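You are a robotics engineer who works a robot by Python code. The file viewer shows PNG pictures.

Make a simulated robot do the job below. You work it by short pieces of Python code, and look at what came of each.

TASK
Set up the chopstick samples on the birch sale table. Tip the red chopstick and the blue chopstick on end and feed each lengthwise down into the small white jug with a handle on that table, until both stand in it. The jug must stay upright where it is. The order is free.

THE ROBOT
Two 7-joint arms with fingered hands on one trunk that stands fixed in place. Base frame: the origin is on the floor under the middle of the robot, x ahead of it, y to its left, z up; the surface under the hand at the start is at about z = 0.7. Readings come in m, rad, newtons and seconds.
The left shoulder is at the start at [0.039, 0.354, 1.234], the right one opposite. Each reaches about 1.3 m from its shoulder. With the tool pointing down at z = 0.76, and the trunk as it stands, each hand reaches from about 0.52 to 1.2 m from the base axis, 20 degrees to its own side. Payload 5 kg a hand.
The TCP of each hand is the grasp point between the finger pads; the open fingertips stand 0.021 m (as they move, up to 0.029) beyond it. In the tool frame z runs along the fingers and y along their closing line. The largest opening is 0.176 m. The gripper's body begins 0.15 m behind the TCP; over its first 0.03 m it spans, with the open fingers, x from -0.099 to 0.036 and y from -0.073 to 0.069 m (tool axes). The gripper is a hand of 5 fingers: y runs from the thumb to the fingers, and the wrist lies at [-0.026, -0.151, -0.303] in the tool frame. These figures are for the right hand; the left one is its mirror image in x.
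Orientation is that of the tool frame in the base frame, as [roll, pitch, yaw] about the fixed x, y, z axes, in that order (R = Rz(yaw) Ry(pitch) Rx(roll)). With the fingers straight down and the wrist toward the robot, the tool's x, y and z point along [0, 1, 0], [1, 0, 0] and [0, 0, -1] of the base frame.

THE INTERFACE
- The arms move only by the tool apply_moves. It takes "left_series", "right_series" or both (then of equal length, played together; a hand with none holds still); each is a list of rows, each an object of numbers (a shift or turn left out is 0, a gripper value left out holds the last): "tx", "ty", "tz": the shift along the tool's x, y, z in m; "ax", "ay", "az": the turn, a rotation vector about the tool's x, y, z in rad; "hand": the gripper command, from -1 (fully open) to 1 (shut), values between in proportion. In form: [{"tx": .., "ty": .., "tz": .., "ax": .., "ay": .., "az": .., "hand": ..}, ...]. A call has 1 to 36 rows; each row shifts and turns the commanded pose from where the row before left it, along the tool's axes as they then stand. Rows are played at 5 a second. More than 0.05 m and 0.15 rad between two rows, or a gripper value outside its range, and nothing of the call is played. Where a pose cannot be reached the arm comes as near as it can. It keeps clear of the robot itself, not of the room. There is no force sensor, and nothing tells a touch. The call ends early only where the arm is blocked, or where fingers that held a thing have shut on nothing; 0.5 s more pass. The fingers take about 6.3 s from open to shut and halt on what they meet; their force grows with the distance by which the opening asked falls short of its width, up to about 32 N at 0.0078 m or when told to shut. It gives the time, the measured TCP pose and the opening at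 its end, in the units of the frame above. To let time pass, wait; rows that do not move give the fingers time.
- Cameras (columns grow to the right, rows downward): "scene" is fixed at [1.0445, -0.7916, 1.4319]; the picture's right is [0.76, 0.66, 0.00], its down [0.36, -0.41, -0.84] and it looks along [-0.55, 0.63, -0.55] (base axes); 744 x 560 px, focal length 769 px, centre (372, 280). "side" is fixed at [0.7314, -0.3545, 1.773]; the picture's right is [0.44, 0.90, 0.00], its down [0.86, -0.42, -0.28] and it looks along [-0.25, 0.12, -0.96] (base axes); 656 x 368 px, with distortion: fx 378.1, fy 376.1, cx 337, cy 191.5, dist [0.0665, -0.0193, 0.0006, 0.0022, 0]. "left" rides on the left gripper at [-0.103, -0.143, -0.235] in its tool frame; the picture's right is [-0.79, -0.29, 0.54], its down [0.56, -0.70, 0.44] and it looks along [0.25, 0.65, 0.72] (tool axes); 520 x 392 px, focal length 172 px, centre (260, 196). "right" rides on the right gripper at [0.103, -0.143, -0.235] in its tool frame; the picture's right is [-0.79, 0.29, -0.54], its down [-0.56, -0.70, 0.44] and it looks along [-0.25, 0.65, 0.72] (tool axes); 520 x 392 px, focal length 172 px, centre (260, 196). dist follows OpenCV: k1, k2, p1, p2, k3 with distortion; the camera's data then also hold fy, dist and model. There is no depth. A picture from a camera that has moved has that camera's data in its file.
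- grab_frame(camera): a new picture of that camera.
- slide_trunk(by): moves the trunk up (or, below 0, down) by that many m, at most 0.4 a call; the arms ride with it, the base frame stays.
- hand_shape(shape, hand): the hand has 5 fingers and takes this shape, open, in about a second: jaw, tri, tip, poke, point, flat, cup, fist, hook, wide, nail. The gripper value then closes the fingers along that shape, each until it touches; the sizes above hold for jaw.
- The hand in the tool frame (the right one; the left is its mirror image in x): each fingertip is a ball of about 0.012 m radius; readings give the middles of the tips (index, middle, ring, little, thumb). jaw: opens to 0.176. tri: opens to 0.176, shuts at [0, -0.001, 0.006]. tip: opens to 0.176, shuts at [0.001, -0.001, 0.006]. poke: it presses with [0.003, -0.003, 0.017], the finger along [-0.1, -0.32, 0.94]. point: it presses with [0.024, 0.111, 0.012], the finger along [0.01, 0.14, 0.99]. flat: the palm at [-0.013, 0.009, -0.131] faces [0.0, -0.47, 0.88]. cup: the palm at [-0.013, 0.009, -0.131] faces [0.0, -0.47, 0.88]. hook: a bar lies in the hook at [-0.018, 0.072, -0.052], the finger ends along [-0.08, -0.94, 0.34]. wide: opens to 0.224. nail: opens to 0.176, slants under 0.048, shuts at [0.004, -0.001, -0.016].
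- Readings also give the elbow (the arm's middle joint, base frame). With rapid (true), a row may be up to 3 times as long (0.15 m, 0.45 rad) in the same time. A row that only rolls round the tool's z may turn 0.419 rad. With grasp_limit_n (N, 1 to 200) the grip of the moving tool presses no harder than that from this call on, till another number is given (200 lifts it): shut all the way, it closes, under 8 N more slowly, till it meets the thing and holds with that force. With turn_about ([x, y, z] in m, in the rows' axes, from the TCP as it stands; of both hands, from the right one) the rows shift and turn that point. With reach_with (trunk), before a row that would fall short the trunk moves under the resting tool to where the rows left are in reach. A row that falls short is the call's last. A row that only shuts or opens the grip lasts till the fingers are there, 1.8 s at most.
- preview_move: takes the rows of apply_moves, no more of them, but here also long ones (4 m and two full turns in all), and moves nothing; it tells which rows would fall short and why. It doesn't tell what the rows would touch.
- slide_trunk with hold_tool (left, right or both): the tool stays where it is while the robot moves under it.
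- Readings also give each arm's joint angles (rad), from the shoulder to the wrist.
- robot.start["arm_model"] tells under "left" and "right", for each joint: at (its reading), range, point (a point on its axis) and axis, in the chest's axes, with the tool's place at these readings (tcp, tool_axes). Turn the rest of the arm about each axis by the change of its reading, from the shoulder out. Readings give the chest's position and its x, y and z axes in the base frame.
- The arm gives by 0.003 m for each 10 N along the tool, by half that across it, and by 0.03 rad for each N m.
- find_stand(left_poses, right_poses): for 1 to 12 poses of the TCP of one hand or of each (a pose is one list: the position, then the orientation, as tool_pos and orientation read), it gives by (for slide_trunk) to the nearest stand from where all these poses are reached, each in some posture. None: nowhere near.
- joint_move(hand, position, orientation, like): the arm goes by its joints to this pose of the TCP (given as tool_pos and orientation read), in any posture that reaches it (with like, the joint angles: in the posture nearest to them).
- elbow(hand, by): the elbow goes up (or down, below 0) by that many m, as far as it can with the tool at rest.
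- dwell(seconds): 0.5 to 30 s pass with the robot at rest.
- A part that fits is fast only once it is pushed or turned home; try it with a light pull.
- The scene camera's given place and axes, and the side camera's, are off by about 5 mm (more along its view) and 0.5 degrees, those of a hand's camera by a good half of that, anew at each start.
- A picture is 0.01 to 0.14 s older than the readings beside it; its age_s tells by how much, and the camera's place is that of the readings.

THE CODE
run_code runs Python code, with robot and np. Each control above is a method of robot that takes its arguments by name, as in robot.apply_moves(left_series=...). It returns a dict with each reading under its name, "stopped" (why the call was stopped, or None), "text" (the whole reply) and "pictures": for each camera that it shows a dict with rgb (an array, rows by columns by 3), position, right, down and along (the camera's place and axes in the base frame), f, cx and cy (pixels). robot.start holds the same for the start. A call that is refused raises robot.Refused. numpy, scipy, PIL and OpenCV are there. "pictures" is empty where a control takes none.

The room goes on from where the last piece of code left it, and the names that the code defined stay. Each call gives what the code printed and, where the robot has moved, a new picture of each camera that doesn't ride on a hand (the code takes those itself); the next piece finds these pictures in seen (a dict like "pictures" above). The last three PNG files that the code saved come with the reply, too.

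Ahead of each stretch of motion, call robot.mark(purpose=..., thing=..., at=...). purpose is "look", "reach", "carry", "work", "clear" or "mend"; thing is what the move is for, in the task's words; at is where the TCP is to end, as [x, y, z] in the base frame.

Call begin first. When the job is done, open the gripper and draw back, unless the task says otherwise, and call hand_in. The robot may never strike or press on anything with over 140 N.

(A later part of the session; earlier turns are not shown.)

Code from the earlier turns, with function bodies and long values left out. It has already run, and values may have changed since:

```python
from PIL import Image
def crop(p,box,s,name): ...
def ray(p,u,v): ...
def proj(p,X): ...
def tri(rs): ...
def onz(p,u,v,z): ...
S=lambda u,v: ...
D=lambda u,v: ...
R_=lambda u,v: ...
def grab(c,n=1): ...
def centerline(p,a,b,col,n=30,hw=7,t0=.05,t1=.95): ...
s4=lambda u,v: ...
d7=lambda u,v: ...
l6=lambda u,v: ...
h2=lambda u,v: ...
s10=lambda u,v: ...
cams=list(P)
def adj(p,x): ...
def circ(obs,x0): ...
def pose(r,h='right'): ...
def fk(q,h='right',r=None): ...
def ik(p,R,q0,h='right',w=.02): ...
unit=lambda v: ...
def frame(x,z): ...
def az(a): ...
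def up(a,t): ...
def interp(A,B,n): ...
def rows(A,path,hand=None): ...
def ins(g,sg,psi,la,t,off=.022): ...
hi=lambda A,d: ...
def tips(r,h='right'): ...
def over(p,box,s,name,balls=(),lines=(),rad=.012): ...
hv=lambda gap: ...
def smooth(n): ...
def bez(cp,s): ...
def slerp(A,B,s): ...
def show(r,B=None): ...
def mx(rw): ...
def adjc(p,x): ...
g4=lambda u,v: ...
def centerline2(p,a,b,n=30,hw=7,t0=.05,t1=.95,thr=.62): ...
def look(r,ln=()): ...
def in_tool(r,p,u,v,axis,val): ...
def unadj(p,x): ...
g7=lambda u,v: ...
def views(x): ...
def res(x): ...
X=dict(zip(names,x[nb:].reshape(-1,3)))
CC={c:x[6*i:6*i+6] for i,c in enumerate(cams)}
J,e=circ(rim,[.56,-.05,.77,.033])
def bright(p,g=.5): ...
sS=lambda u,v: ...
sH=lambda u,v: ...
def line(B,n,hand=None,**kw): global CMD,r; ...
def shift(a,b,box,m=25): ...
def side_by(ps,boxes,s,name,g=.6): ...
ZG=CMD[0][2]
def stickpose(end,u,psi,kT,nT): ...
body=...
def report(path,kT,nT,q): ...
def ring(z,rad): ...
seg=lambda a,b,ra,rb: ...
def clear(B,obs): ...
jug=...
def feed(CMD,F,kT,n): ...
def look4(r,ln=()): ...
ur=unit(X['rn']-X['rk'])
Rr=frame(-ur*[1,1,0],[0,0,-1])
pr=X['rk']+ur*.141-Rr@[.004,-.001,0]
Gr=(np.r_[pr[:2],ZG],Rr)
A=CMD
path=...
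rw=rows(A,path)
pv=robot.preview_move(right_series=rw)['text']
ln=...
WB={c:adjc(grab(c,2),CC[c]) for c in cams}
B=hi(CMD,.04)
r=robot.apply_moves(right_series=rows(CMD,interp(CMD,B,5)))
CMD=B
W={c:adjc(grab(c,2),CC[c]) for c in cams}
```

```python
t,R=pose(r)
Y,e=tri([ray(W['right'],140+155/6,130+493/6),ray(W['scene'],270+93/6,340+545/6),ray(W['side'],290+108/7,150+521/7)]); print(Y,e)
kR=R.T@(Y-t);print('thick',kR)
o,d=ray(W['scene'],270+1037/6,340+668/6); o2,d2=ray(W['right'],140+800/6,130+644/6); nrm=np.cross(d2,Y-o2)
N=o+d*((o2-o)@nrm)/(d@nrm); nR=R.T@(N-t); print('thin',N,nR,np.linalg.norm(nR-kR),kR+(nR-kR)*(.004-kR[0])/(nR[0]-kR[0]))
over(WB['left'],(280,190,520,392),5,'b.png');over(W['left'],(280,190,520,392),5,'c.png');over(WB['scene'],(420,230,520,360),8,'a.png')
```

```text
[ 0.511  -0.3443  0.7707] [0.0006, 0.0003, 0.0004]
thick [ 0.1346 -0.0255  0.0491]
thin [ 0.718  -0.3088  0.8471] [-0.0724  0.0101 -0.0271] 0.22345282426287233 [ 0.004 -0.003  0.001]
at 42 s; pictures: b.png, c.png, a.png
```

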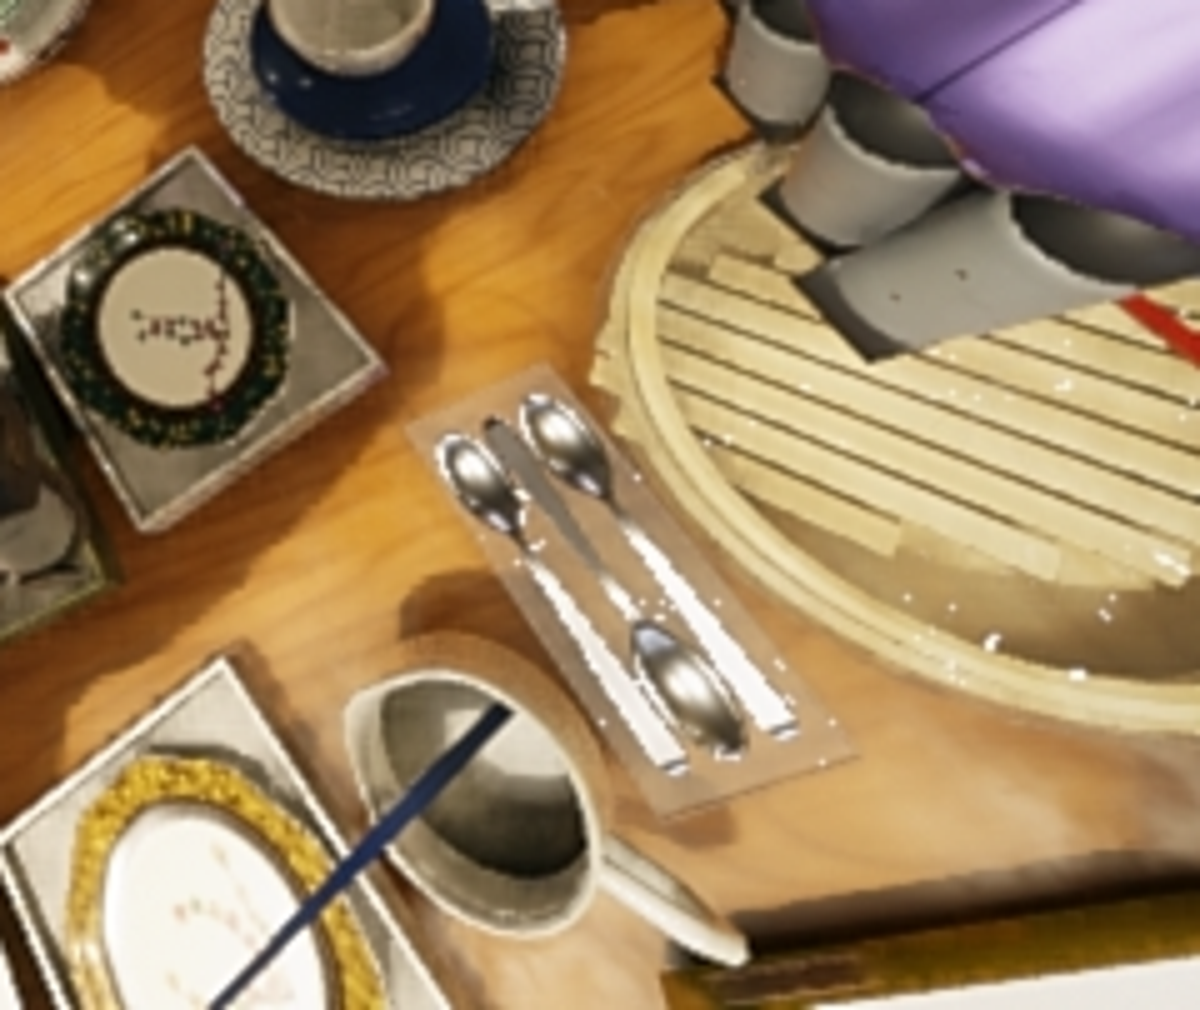

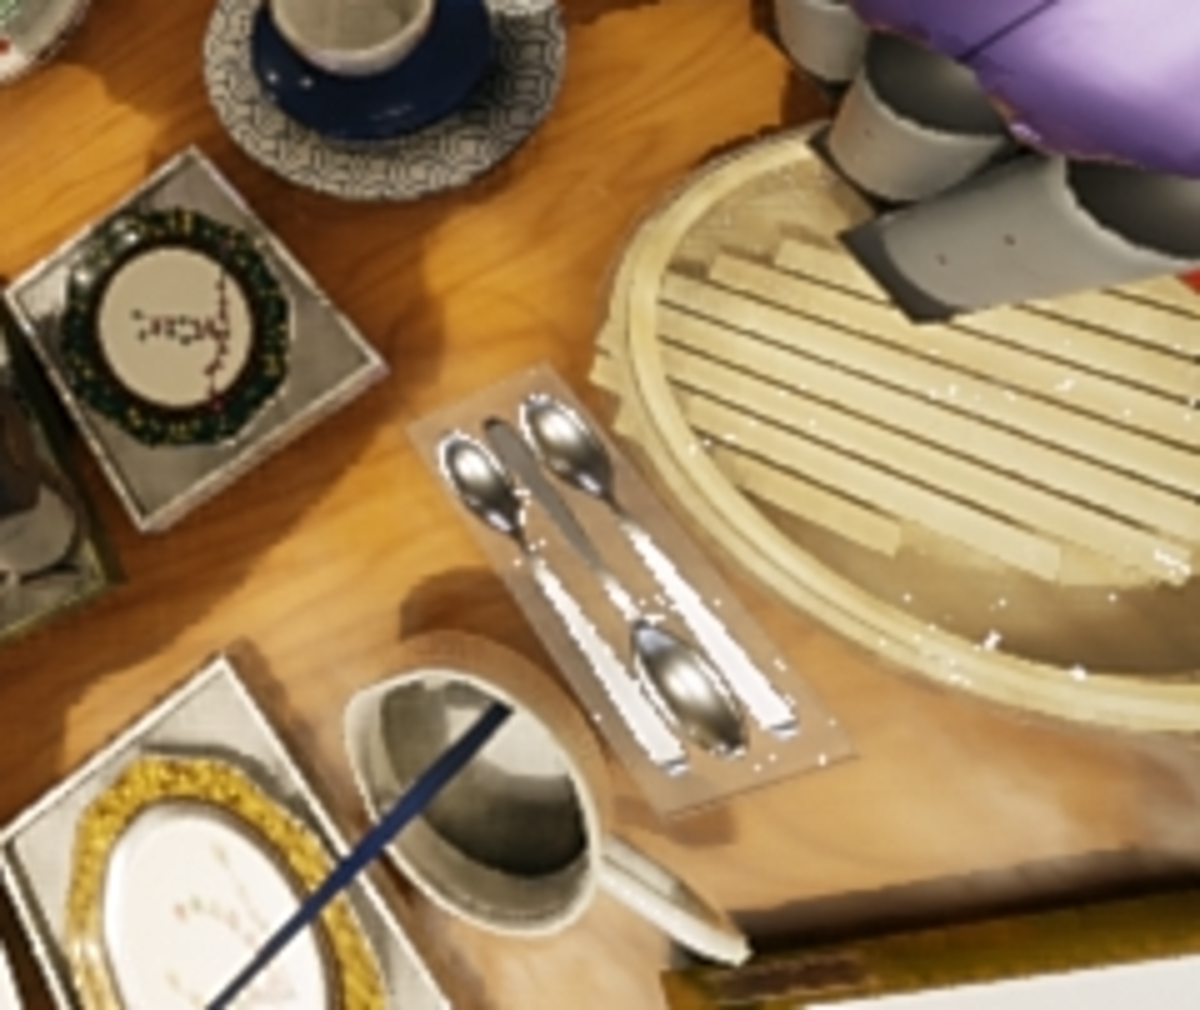

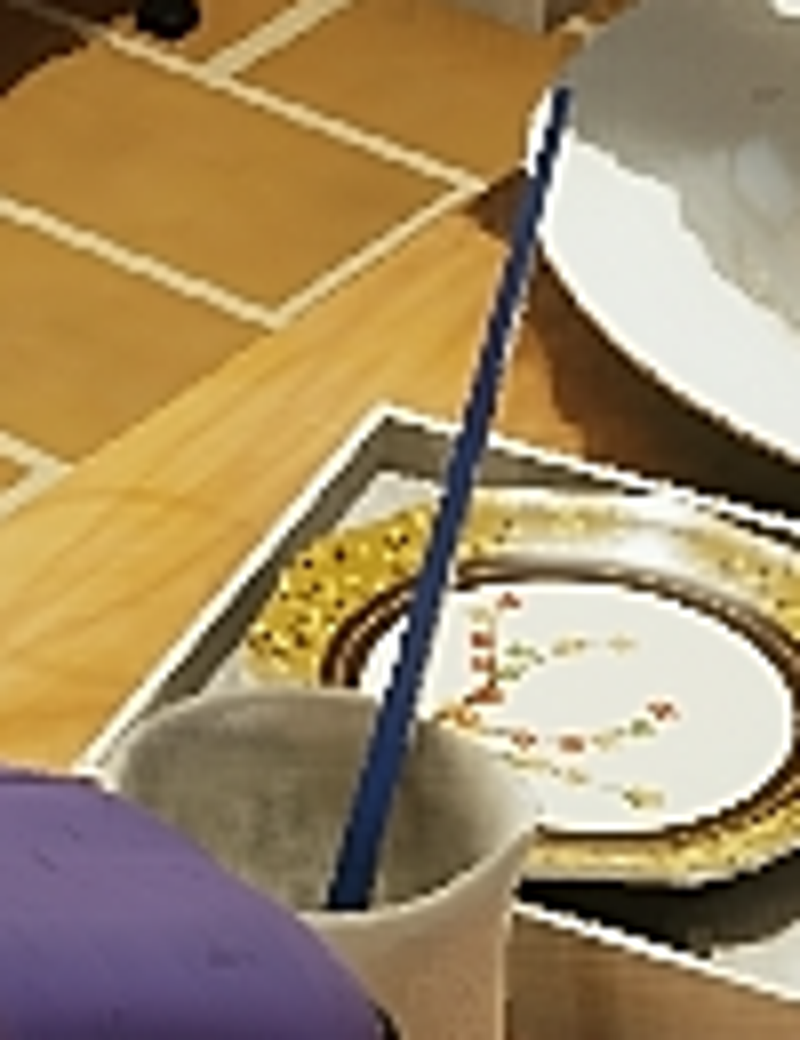

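```python
o,d=ray(WB['scene'],420+563/8,230+90/8); la=ray(WB['left'],280+503/5,190+711/5); lb=ray(WB['left'],280+218/5,190+1005/5); nrm=np.cross(la[1],lb[1])
BT=o+d*((la[0]-o)@nrm)/(d@nrm)
o,d=ray(WB['scene'],420+350/8,230+900/8); BM=o+d*((la[0]-o)@nrm)/(d@nrm)
uB=unit(BT-BM); BE=BT-uB*.22; print('blue',BT,BE,BE[:2]-J[:2],np.degrees(np.arccos(uB[2])),np.degrees(np.arctan2(uB[1],uB[0])))
blue=np.array([BE+uB*s for s in np.linspace(0,.22,45)])
nR=kR+unit(nR-kR)*.22
def sdist(B,k,n): 
    pp=np.array([B[0]+B[1]@(k+(n-k)*s) for s in np.linspace(0,1,45)]); return np.linalg.norm(pp[:,None]-blue[None],axis=2).min()
PS2=65
E=stickpose(np.r_[J[:2]+[.016,-.008],J[2]+.022],up(90,2),PS2,kR,nR)
F=stickpose(np.r_[J[:2]+[.020,-.012],.710],up(95,13),PS2,kR,nR)
fp=feed(E,F,kR,12)
print([round(float(sdist(B,kR,nR)),3) for B in fp],clear(F,jug),min(clear(B,blue) for B in fp))
e0=CMD[0]+CMD[1]@kR; SC=np.array([.612,-.275])
path1=[]
for s in smooth(14):
    Rs=slerp(CMD[1],E[1],.9*s); e=bez([e0,[.53,-.33,.8],[.58,-.245,.79]],s); e[2]=e0[2]+(.787-e0[2])*min(1,s/.18)+.004*s**2
    path1.append((e-Rs@kR,Rs))
q=np.array(r['right_joint angles'])
for B in path1+[E,F]:
    q,_=ik(*B,q);u=B[1]@unit(nR-kR);e=B[0]+B[1]@kR
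    print(B[0].round(3),e.round(3),round(np.linalg.norm(e[:2]-SC),3),round(np.degrees(np.arcsin(u[2]))),(body@B[1].T+B[0])[:,2].round(2),q.round(2),fk(q)[2][3].round(2))
print(mx(rows(CMD,path1)),robot.preview_move(right_series=rows(CMD,path1+[E,F]))['text'])
```

```text
blue [0.5458 0.0317 0.8864] [ 0.576  -0.0869  0.7036] [ 0.0134 -0.0281] 33.783980991118156 104.32673121599355
[0.042, 0.039, 0.034, 0.029, 0.024, 0.019, 0.015, 0.011, 0.01, 0.01, 0.011, 0.011] (np.float64(0.05184656112461147), 6) (np.float64(0.027777132932493086), 6)
[ 0.645 -0.317  0.827] [ 0.513 -0.345  0.773] 0.121 22 [0.89 0.95 1.03 1.13 1.06 0.85 0.91] [ 0.84  0.87 -0.69  1.82  1.64 -1.43 -0.91] [ 0.29 -0.72  1.01]
[ 0.644 -0.311  0.839] [ 0.515 -0.343  0.778] 0.118 25 [0.9  0.97 1.04 1.13 1.06 0.85 0.92] [ 0.83  0.88 -0.67  1.84  1.67 -1.41 -0.96] [ 0.29 -0.73  1.01]
[ 0.641 -0.305  0.854] [ 0.518 -0.339  0.784] 0.114 29 [0.92 0.99 1.06 1.14 1.06 0.87 0.94] [ 0.8   0.89 -0.64  1.87  1.7  -1.39 -1.03] [ 0.28 -0.73  1.01]
[ 0.638 -0.297  0.867] [ 0.522 -0.335  0.787] 0.108 33 [0.94 1.01 1.08 1.15 1.05 0.88 0.95] [ 0.77  0.91 -0.6   1.9   1.74 -1.36 -1.12] [ 0.27 -0.74  1.01]
[ 0.633 -0.289  0.878] [ 0.526 -0.329  0.787] 0.101 38 [0.96 1.03 1.09 1.14 1.04 0.88 0.96] [ 0.73  0.92 -0.55  1.93  1.79 -1.32 -1.22] [ 0.26 -0.74  1.  ]
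[ 0.628 -0.28   0.889] [ 0.532 -0.322  0.788] 0.093 44 [0.98 1.05 1.1  1.14 1.03 0.89 0.97] [ 0.68  0.93 -0.51  1.95  1.84 -1.3  -1.35] [ 0.24 -0.74  0.99]
[ 0.622 -0.271  0.899] [ 0.538 -0.313  0.788] 0.083 50 [1.   1.06 1.11 1.14 1.02 0.9  0.97] [ 0.63  0.93 -0.46  1.97  1.89 -1.28 -1.48] [ 0.23 -0.74  0.99]
[ 0.616 -0.263  0.909] [ 0.545 -0.303  0.788] 0.073 56 [1.01 1.08 1.11 1.13 1.   0.91 0.97] [ 0.58  0.92 -0.41  1.97  1.94 -1.28 -1.62] [ 0.22 -0.74  0.98]
[ 0.61  -0.255  0.917] [ 0.552 -0.292  0.789] 0.063 62 [1.02 1.09 1.11 1.12 0.99 0.91 0.98] [ 0.54  0.91 -0.36  1.98  1.99 -1.28 -1.75] [ 0.21 -0.74  0.96]
[ 0.605 -0.247  0.923] [ 0.559 -0.28   0.789] 0.053 67 [1.03 1.09 1.12 1.11 0.97 0.92 0.97] [ 0.5   0.88 -0.33  1.97  2.04 -1.3  -1.88] [ 0.2  -0.73  0.95]
[ 0.601 -0.241  0.928] [ 0.566 -0.269  0.79 ] 0.047 72 [1.04 1.09 1.11 1.1  0.96 0.92 0.97] [ 0.47  0.86 -0.3   1.96  2.07 -1.33 -1.99] [ 0.2  -0.73  0.94]
[ 0.597 -0.235  0.932] [ 0.572 -0.259  0.79 ] 0.043 76 [1.04 1.09 1.11 1.09 0.95 0.93 0.97] [ 0.45  0.84 -0.28  1.95  2.1  -1.35 -2.09] [ 0.2  -0.72  0.93]
[ 0.595 -0.231  0.934] [ 0.577 -0.251  0.791] 0.043 79 [1.05 1.09 1.11 1.08 0.94 0.93 0.96] [ 0.44  0.82 -0.27  1.93  2.12 -1.38 -2.16] [ 0.2  -0.71  0.92]
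[ 0.593 -0.228  0.935] [ 0.58  -0.245  0.791] 0.044 82 [1.05 1.09 1.11 1.07 0.93 0.93 0.96] [ 0.44  0.8  -0.26  1.92  2.13 -1.39 -2.21] [ 0.2  -0.71  0.92]
[ 0.577 -0.06   0.956] [ 0.579 -0.067  0.811] 0.211 88 [1.07 1.1  1.11 1.07 0.93 0.95 0.97] [ 0.53  0.59 -0.44  2.    1.96 -1.28 -2.17] [ 0.26 -0.62  0.87]
[ 0.578 -0.037  0.851] [ 0.583 -0.071  0.71 ] 0.206 77 [0.96 1.   1.04 1.02 0.88 0.86 0.87] [ 0.54  0.57 -0.58  1.98  1.75 -1.28 -2.15] [ 0.26 -0.61  0.86]
(np.float64(0.01670274518532192), np.float64(0.12707187695759362)) every row is in reach
right fingertips at the last pose, as now bent (base frame): [[0.562, -0.044, 0.855], [0.546, -0.107, 0.916], [0.552, -0.106, 0.947], [0.555, -0.105, 0.969], [0.582, -0.057, 0.858]]
at 42 s; pictures: scene, side
```

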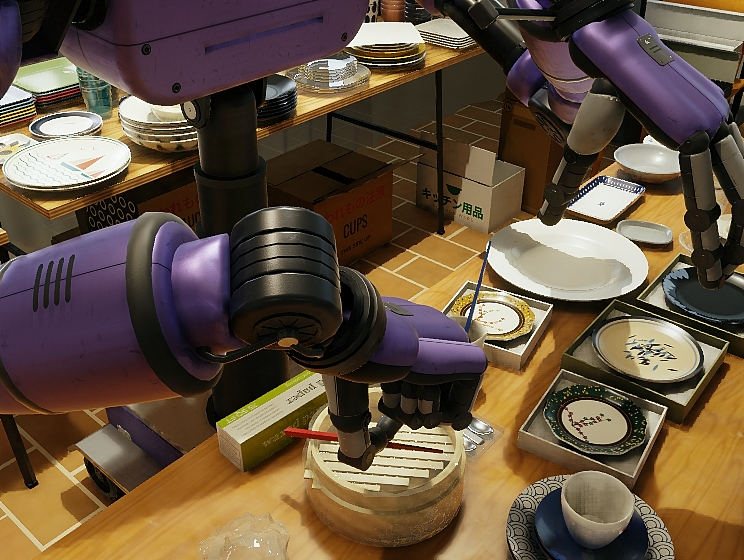

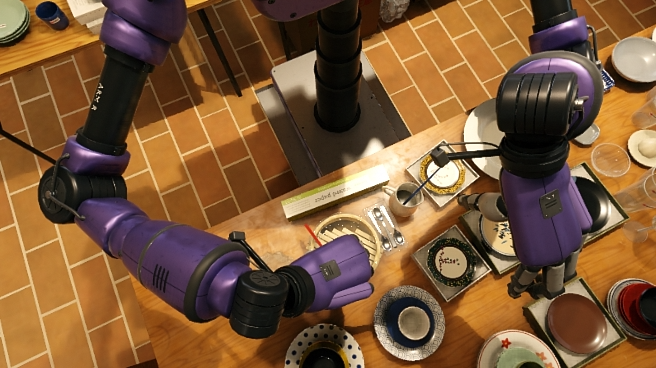

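```python
r=robot.apply_moves(right_series=rows(CMD,path1)); CMD=path1[-1]; show(r,CMD)
t,R=pose(r); lr=[(np.array([t+R@kR,t+R@nR]),'cyan')]
W={c:adjc(grab(c,2),CC[c]) for c in cams}
over(W['left'],(340,190,520,392),5,'b.png',[],lr)
over(W['right'],(140,130,320,310),6,'c.png',[],lr)
over(W['scene'],(300,220,480,450),5,'a.png',[],lr)
```

```text
None 45.3 {'tool_pos': [0.5938, -0.2281, 0.9362], 'orientation': [2.758, 1.044, -2.512], 'finger_gap': 0.0, 'shape': 'nail', 'fingertips': [[0.0053, 0.0102, -0.0135], [-0.0154, -0.0047, -0.0988], [-0.0439, -0.0084, -0.1125], [-0.0639, -0.0096, -0.1217], [0.0032, -0.0126, -0.0171]], 'joint angles': [0.414, 0.84, -0.253, 1.967, 2.152, -1.361, -2.215], 'elbow': [0.1831, -0.7195, 0.9267]} [0.0357, -0.0009, 1.2359]
err [0.0003 0.0001 0.0013] [ 0.0046 -0.0027 -0.0022]
at 45 s; pictures: scene, side, b.png, c.png, a.png
```

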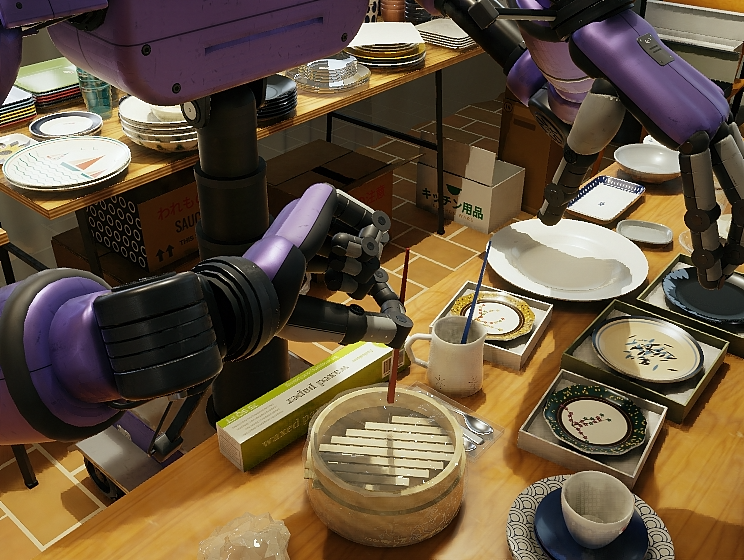

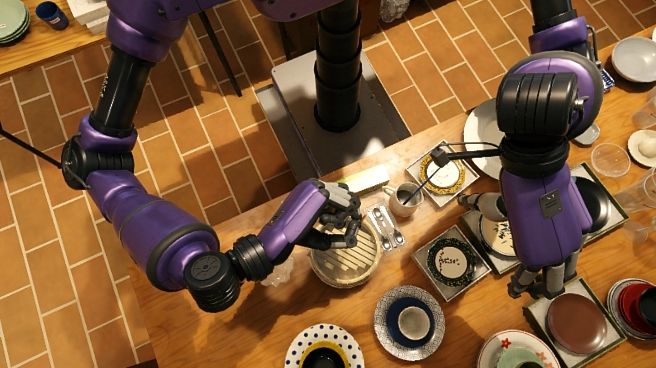

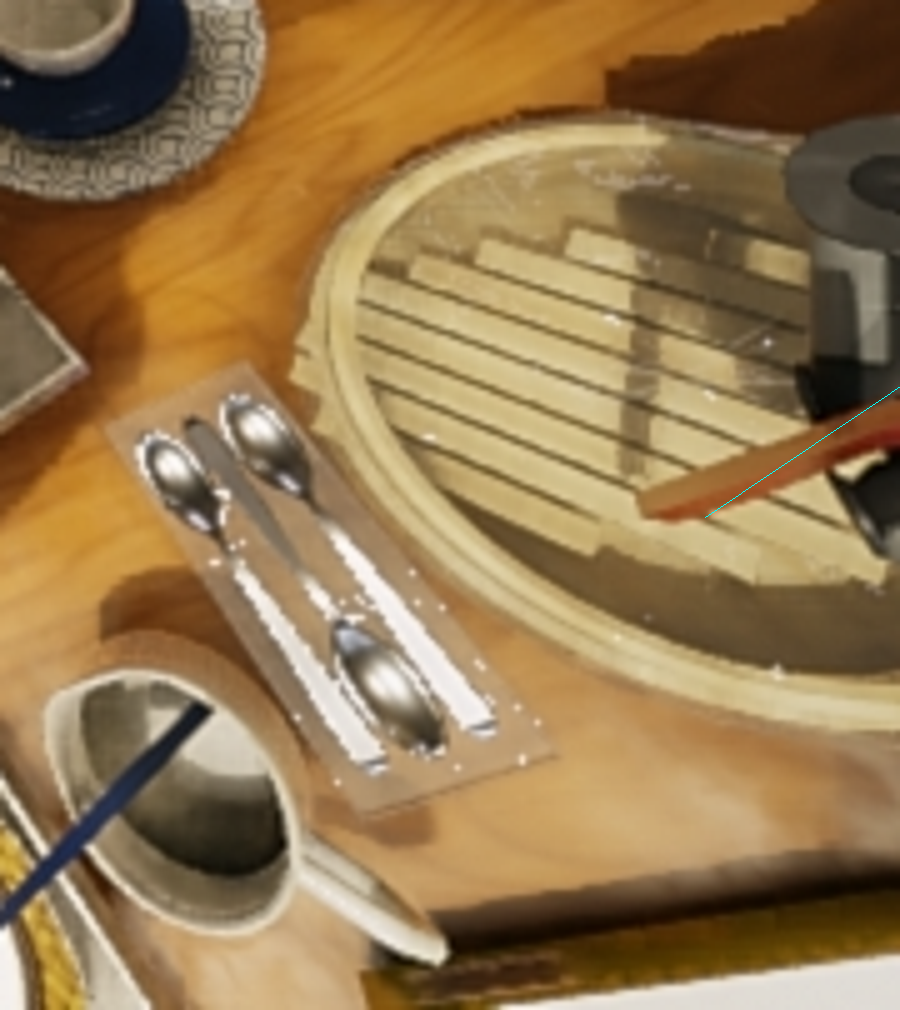

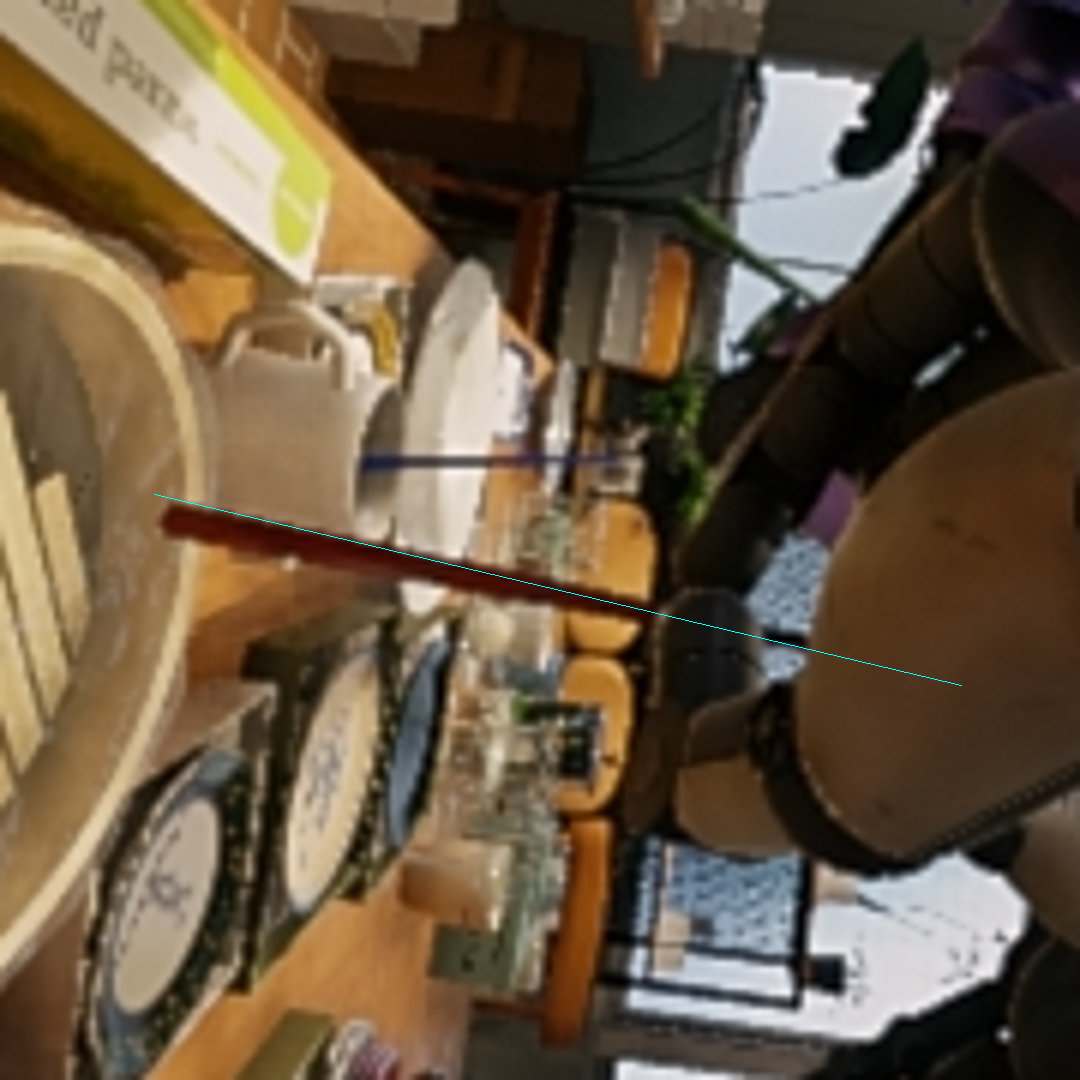

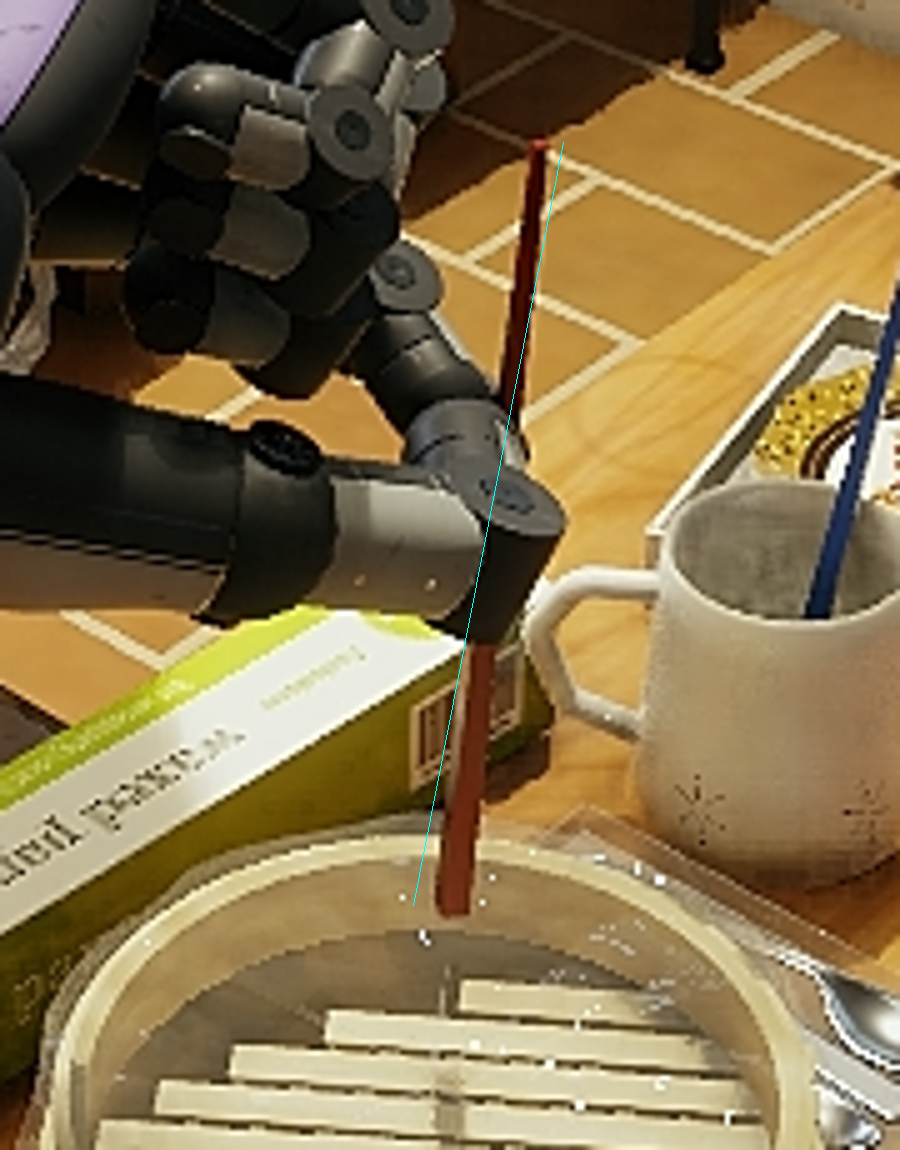

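```python
Y,e=tri([ray(W['right'],140+165/6,130+520/6),ray(W['scene'],300+453/5,220+907/5),ray(W['left'],340+647/5,190+508/5)]); print(Y,e)
kR=R.T@(Y-t); nR=kR+unit(np.array([.004,-.002,.001])-kR)*.22; print(kR,nR,proj(W['scene'],t+R@nR),(300+540/5,220+144/5))
for PS2 in[65,75,85]:
  for e_in,e_end,la_ in[([.016,-.008],[.022,-.010],95),([-.012,-.008],[-.013,-.02],95)]:
    E=stickpose(np.r_[J[:2]+e_in,J[2]+.022],up(90,2),PS2,kR,nR)
    F=stickpose(np.r_[J[:2]+e_end,.708],up(la_,14),PS2,kR,nR)
    fp=feed(E,F,kR,12)
    print(PS2,e_end,min(round(float(sdist(B,kR,nR)),3) for B in fp),clear(F,jug),min(clear(B,blue) for B in fp),ik(*F,np.array(r['right_joint angles']))[0].round(2))
```

```text
[ 0.5871 -0.2352  0.7907] [0.0009, 0.0012, 0.0006]
[ 0.1306 -0.026   0.0595] [-0.0663  0.0113 -0.0314] [[406.7564 248.0851]] (408.0, 248.8)
65 [0.022, -0.01] 0.011 (np.float64(0.05131791774317192), 6) (np.float64(0.02179828705717722), 6) [ 0.59  0.56 -0.61  1.98  1.69 -1.31 -2.02]
65 [-0.013, -0.02] 0.022 (np.float64(0.052140340234996474), 6) (np.float64(0.04449249954636007), 6) [ 0.54  0.6  -0.59  2.07  1.68 -1.29 -2.  ]
75 [0.022, -0.01] 0.011 (np.float64(0.053018738133188845), 6) (np.float64(0.028332214205898494), 6) [ 0.68  0.51 -0.64  1.83  1.82 -1.46 -2.14]
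75 [-0.013, -0.02] 0.022 (np.float64(0.053033138087779305), 6) (np.float64(0.046351927325612524), 6) [ 0.63  0.56 -0.63  1.93  1.82 -1.44 -2.11]
85 [0.022, -0.01] 0.011 (np.float64(0.055111330507595396), 6) (np.float64(0.033806001355025185), 6) [ 0.77  0.45 -0.68  1.68  1.9  -1.63 -2.23]
85 [-0.013, -0.02] 0.022 (np.float64(0.05399588090250157), 6) (np.float64(0.04773060279796987), 9) [ 0.72  0.49 -0.67  1.78  1.91 -1.61 -2.2 ]
at 45 s; pictures: none, as the robot has not moved
```

```python
PS2=65
E=stickpose(np.r_[J[:2]+[-.012,-.008],J[2]+.02],up(90,2),PS2,kR,nR)
A=CMD
path=[(bez([A[0],A[0]+[0,.03,.04],E[0]+[.005,-.03,.025],E[0]],s),slerp(A[1],E[1],s)) for s in smooth(12)]
print([(B[0]+B[1]@kR).round(3).tolist() for B in path],mx(rows(A,path)))
r=robot.apply_moves(right_series=rows(A,path)); CMD=E; show(r,E)
def look4(r,ln=()):
    W={c:adjc(grab(c,2),CC[c]) for c in cams}
    ln=list(ln)+[(ring(J[2],J[3]),'lime')]
    over(W['side'],(360,150,460,250),7,'/tmp/1.bmp',[],ln); over(W['left'],(300,252,440,392),5,'/tmp/2.bmp',[],ln)
    o=Image.new('RGB',(1400,700));o.paste(Image.open('/tmp/1.bmp'),(0,0));o.paste(Image.open('/tmp/2.bmp'),(700,0));o.save('b.png')
    over(W['scene'],(360,130,580,410),4,'a.png',[],ln)
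    over(W['right'],(100,130,300,330),5,'c.png',[],ln)
    return W
t,R=pose(r); W=look4(r,[(np.array([t+R@kR,t+R@nR]),'cyan')])
```

```text
[[0.587, -0.232, 0.794], [0.586, -0.224, 0.801], [0.584, -0.212, 0.808], [0.581, -0.195, 0.815], [0.576, -0.174, 0.82], [0.57, -0.151, 0.823], [0.564, -0.129, 0.824], [0.559, -0.108, 0.823], [0.555, -0.091, 0.82], [0.552, -0.079, 0.816], [0.551, -0.071, 0.812], [0.551, -0.067, 0.809]] (np.float64(0.023621683566505923), np.float64(0.01024333922189796))
None 48.1 {'tool_pos': [0.5503, -0.0608, 0.9564], 'orientation': [2.813, 1.092, -2.384], 'finger_gap': 0.0, 'shape': 'nail', 'fingertips': [[0.0053, 0.0102, -0.0135], [-0.0154, -0.0047, -0.0988], [-0.0439, -0.0084, -0.1125], [-0.0641, -0.0108, -0.1209], [0.0032, -0.0126, -0.0171]], 'joint angles': [0.541, 0.665, -0.475, 2.119, 1.944, -1.223, -2.053], 'elbow': [0.2481, -0.6478, 0.888]} [0.036, -0.0008, 1.2358]
err [ 0.0005 -0.0004  0.0022] [ 0.0038 -0.0067 -0.0007]
at 48 s; pictures: scene, side, b.png, a.png, c.png
```

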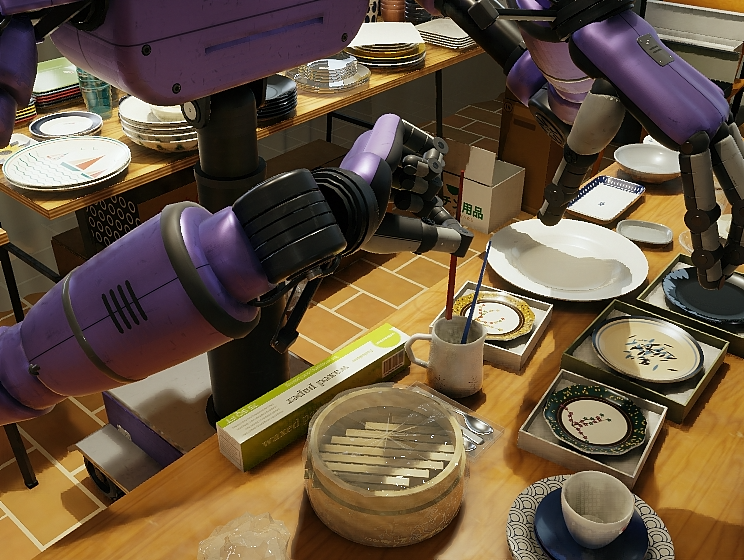

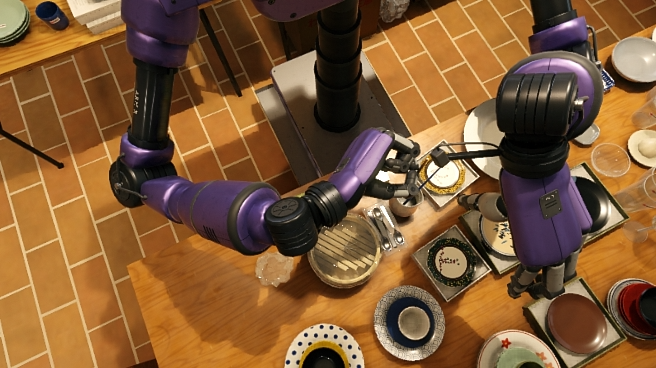

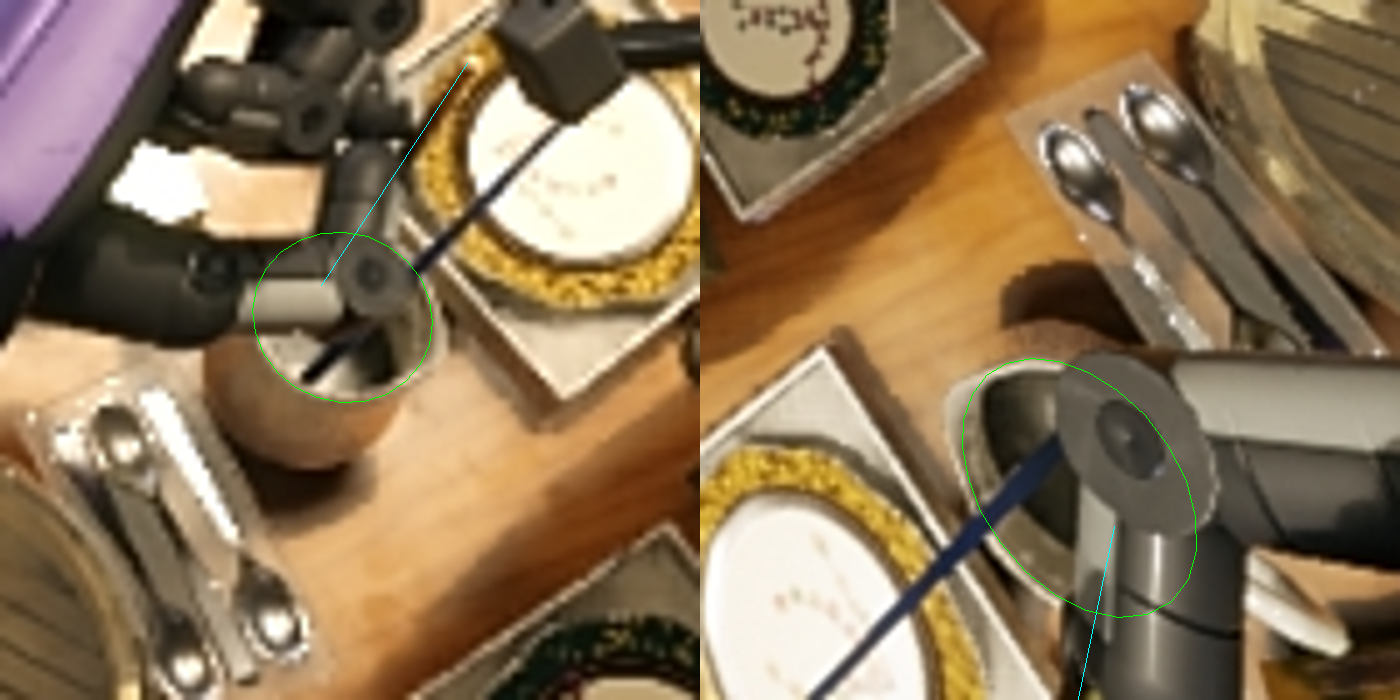

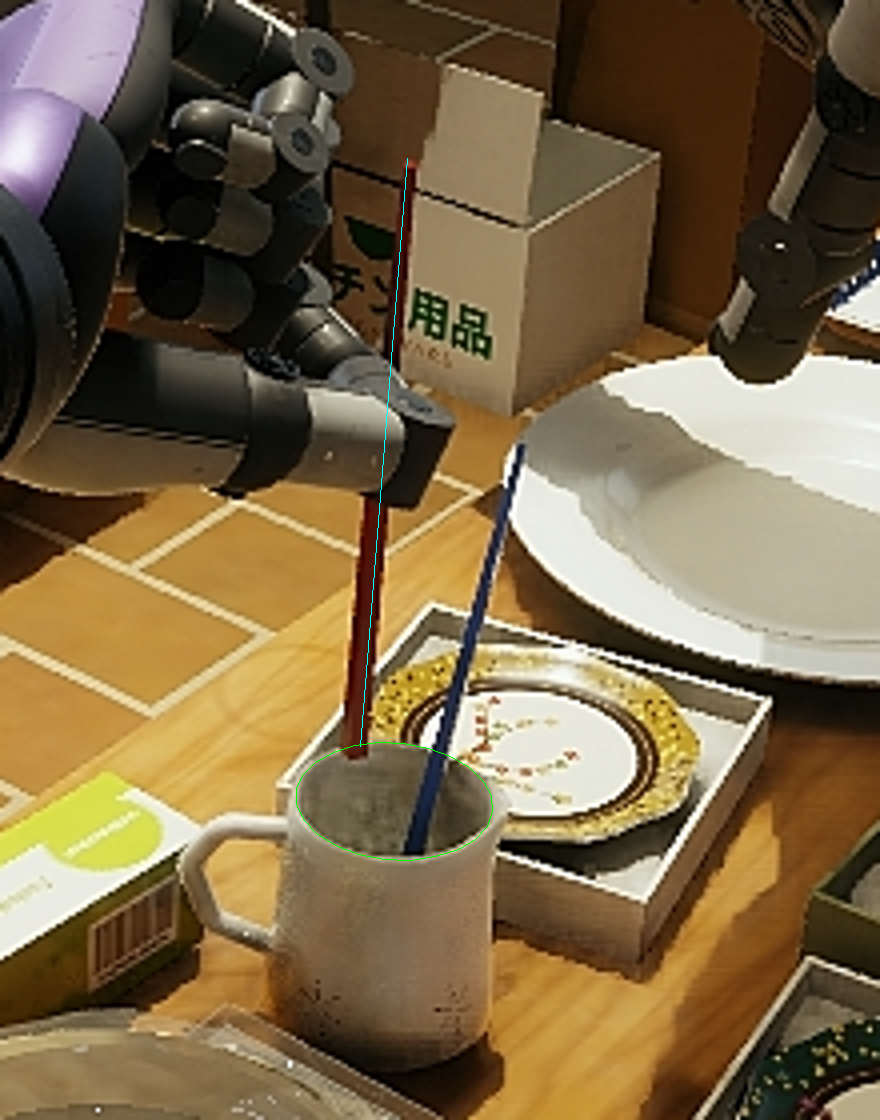

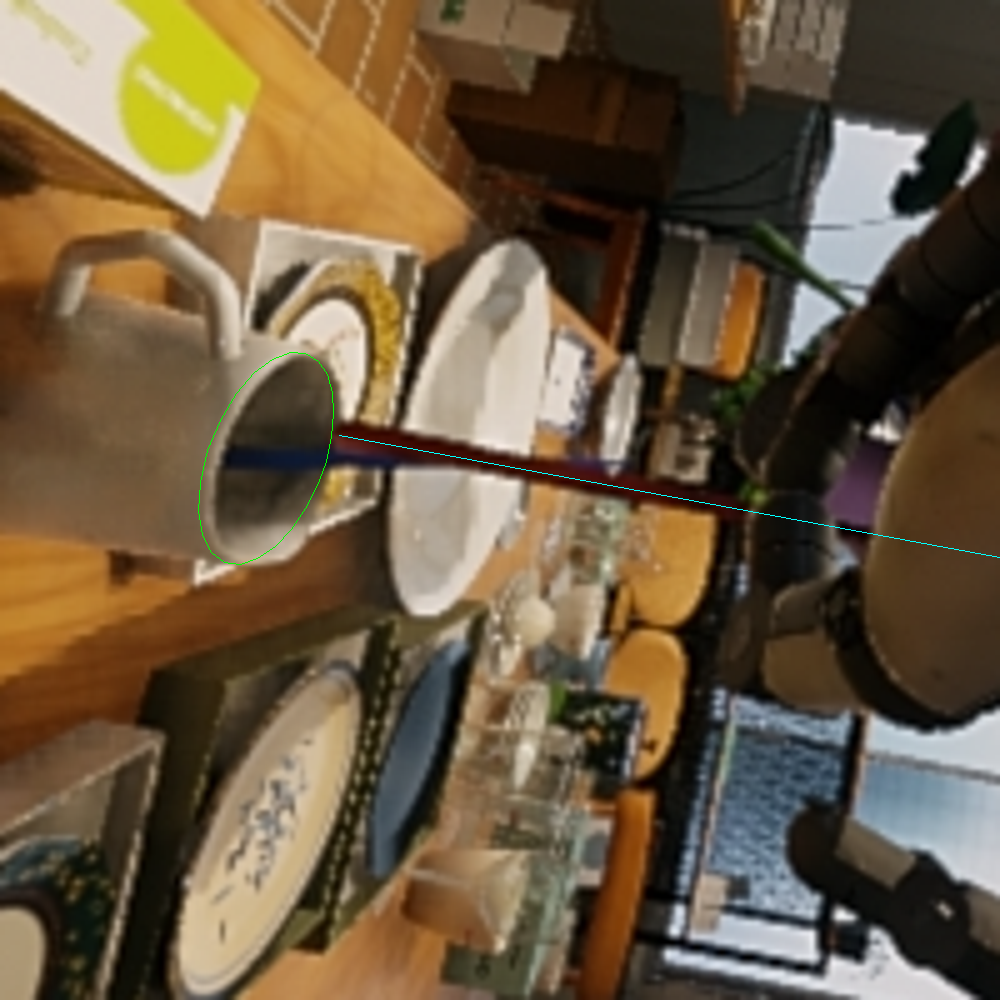

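```python
F=stickpose(np.r_[J[:2]+[-.010,-.018],.707],up(98,16),70,kR,nR)
path=feed(CMD,F,kR,12); print(min(sdist(B,kR,nR) for B in path),clear(F,jug),clear(F,blue),(body@F[1].T+F[0]))
robot.mark(purpose='carry',thing='red chopstick',at=[float(v) for v in F[0]])
r=robot.apply_moves(right_series=rows(CMD,path)); CMD=F; show(r,F)
t,R=pose(r); W=look4(r,[(np.array([t+R@kR,t+R@nR]),'cyan')])
```

```text
0.01905035288707995 (np.float64(0.05029131901854619), 6) (np.float64(0.038972220192318566), 6) [[ 0.5275 -0.0093  0.9559]
 [ 0.4707 -0.0346  1.0004]
 [ 0.5503 -0.145   1.0482]
 [ 0.5838 -0.3036  1.0521]
 [ 0.5632 -0.3224  0.9088]
 [ 0.6018 -0.0813  0.8582]
 [ 0.4384 -0.0728  0.8736]]
None 51.0 {'tool_pos': [0.5463, -0.0349, 0.8475], 'orientation': [3.121, 0.915, -2.055], 'finger_gap': 0.0, 'shape': 'nail', 'fingertips': [[0.0053, 0.0102, -0.0135], [-0.0154, -0.0047, -0.0988], [-0.0439, -0.0084, -0.1125], [-0.0641, -0.0108, -0.1209], [0.0032, -0.0126, -0.0171]], 'joint angles': [0.614, 0.614, -0.665, 2.059, 1.721, -1.309, -2.016], 'elbow': [0.281, -0.6234, 0.8861]} [0.0358, -0.0006, 1.2359]
err [0.0001 0.0009 0.0007] [ 0.0077 -0.0048 -0.0027]
at 51 s; pictures: scene, side, b.png, a.png, c.png
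```

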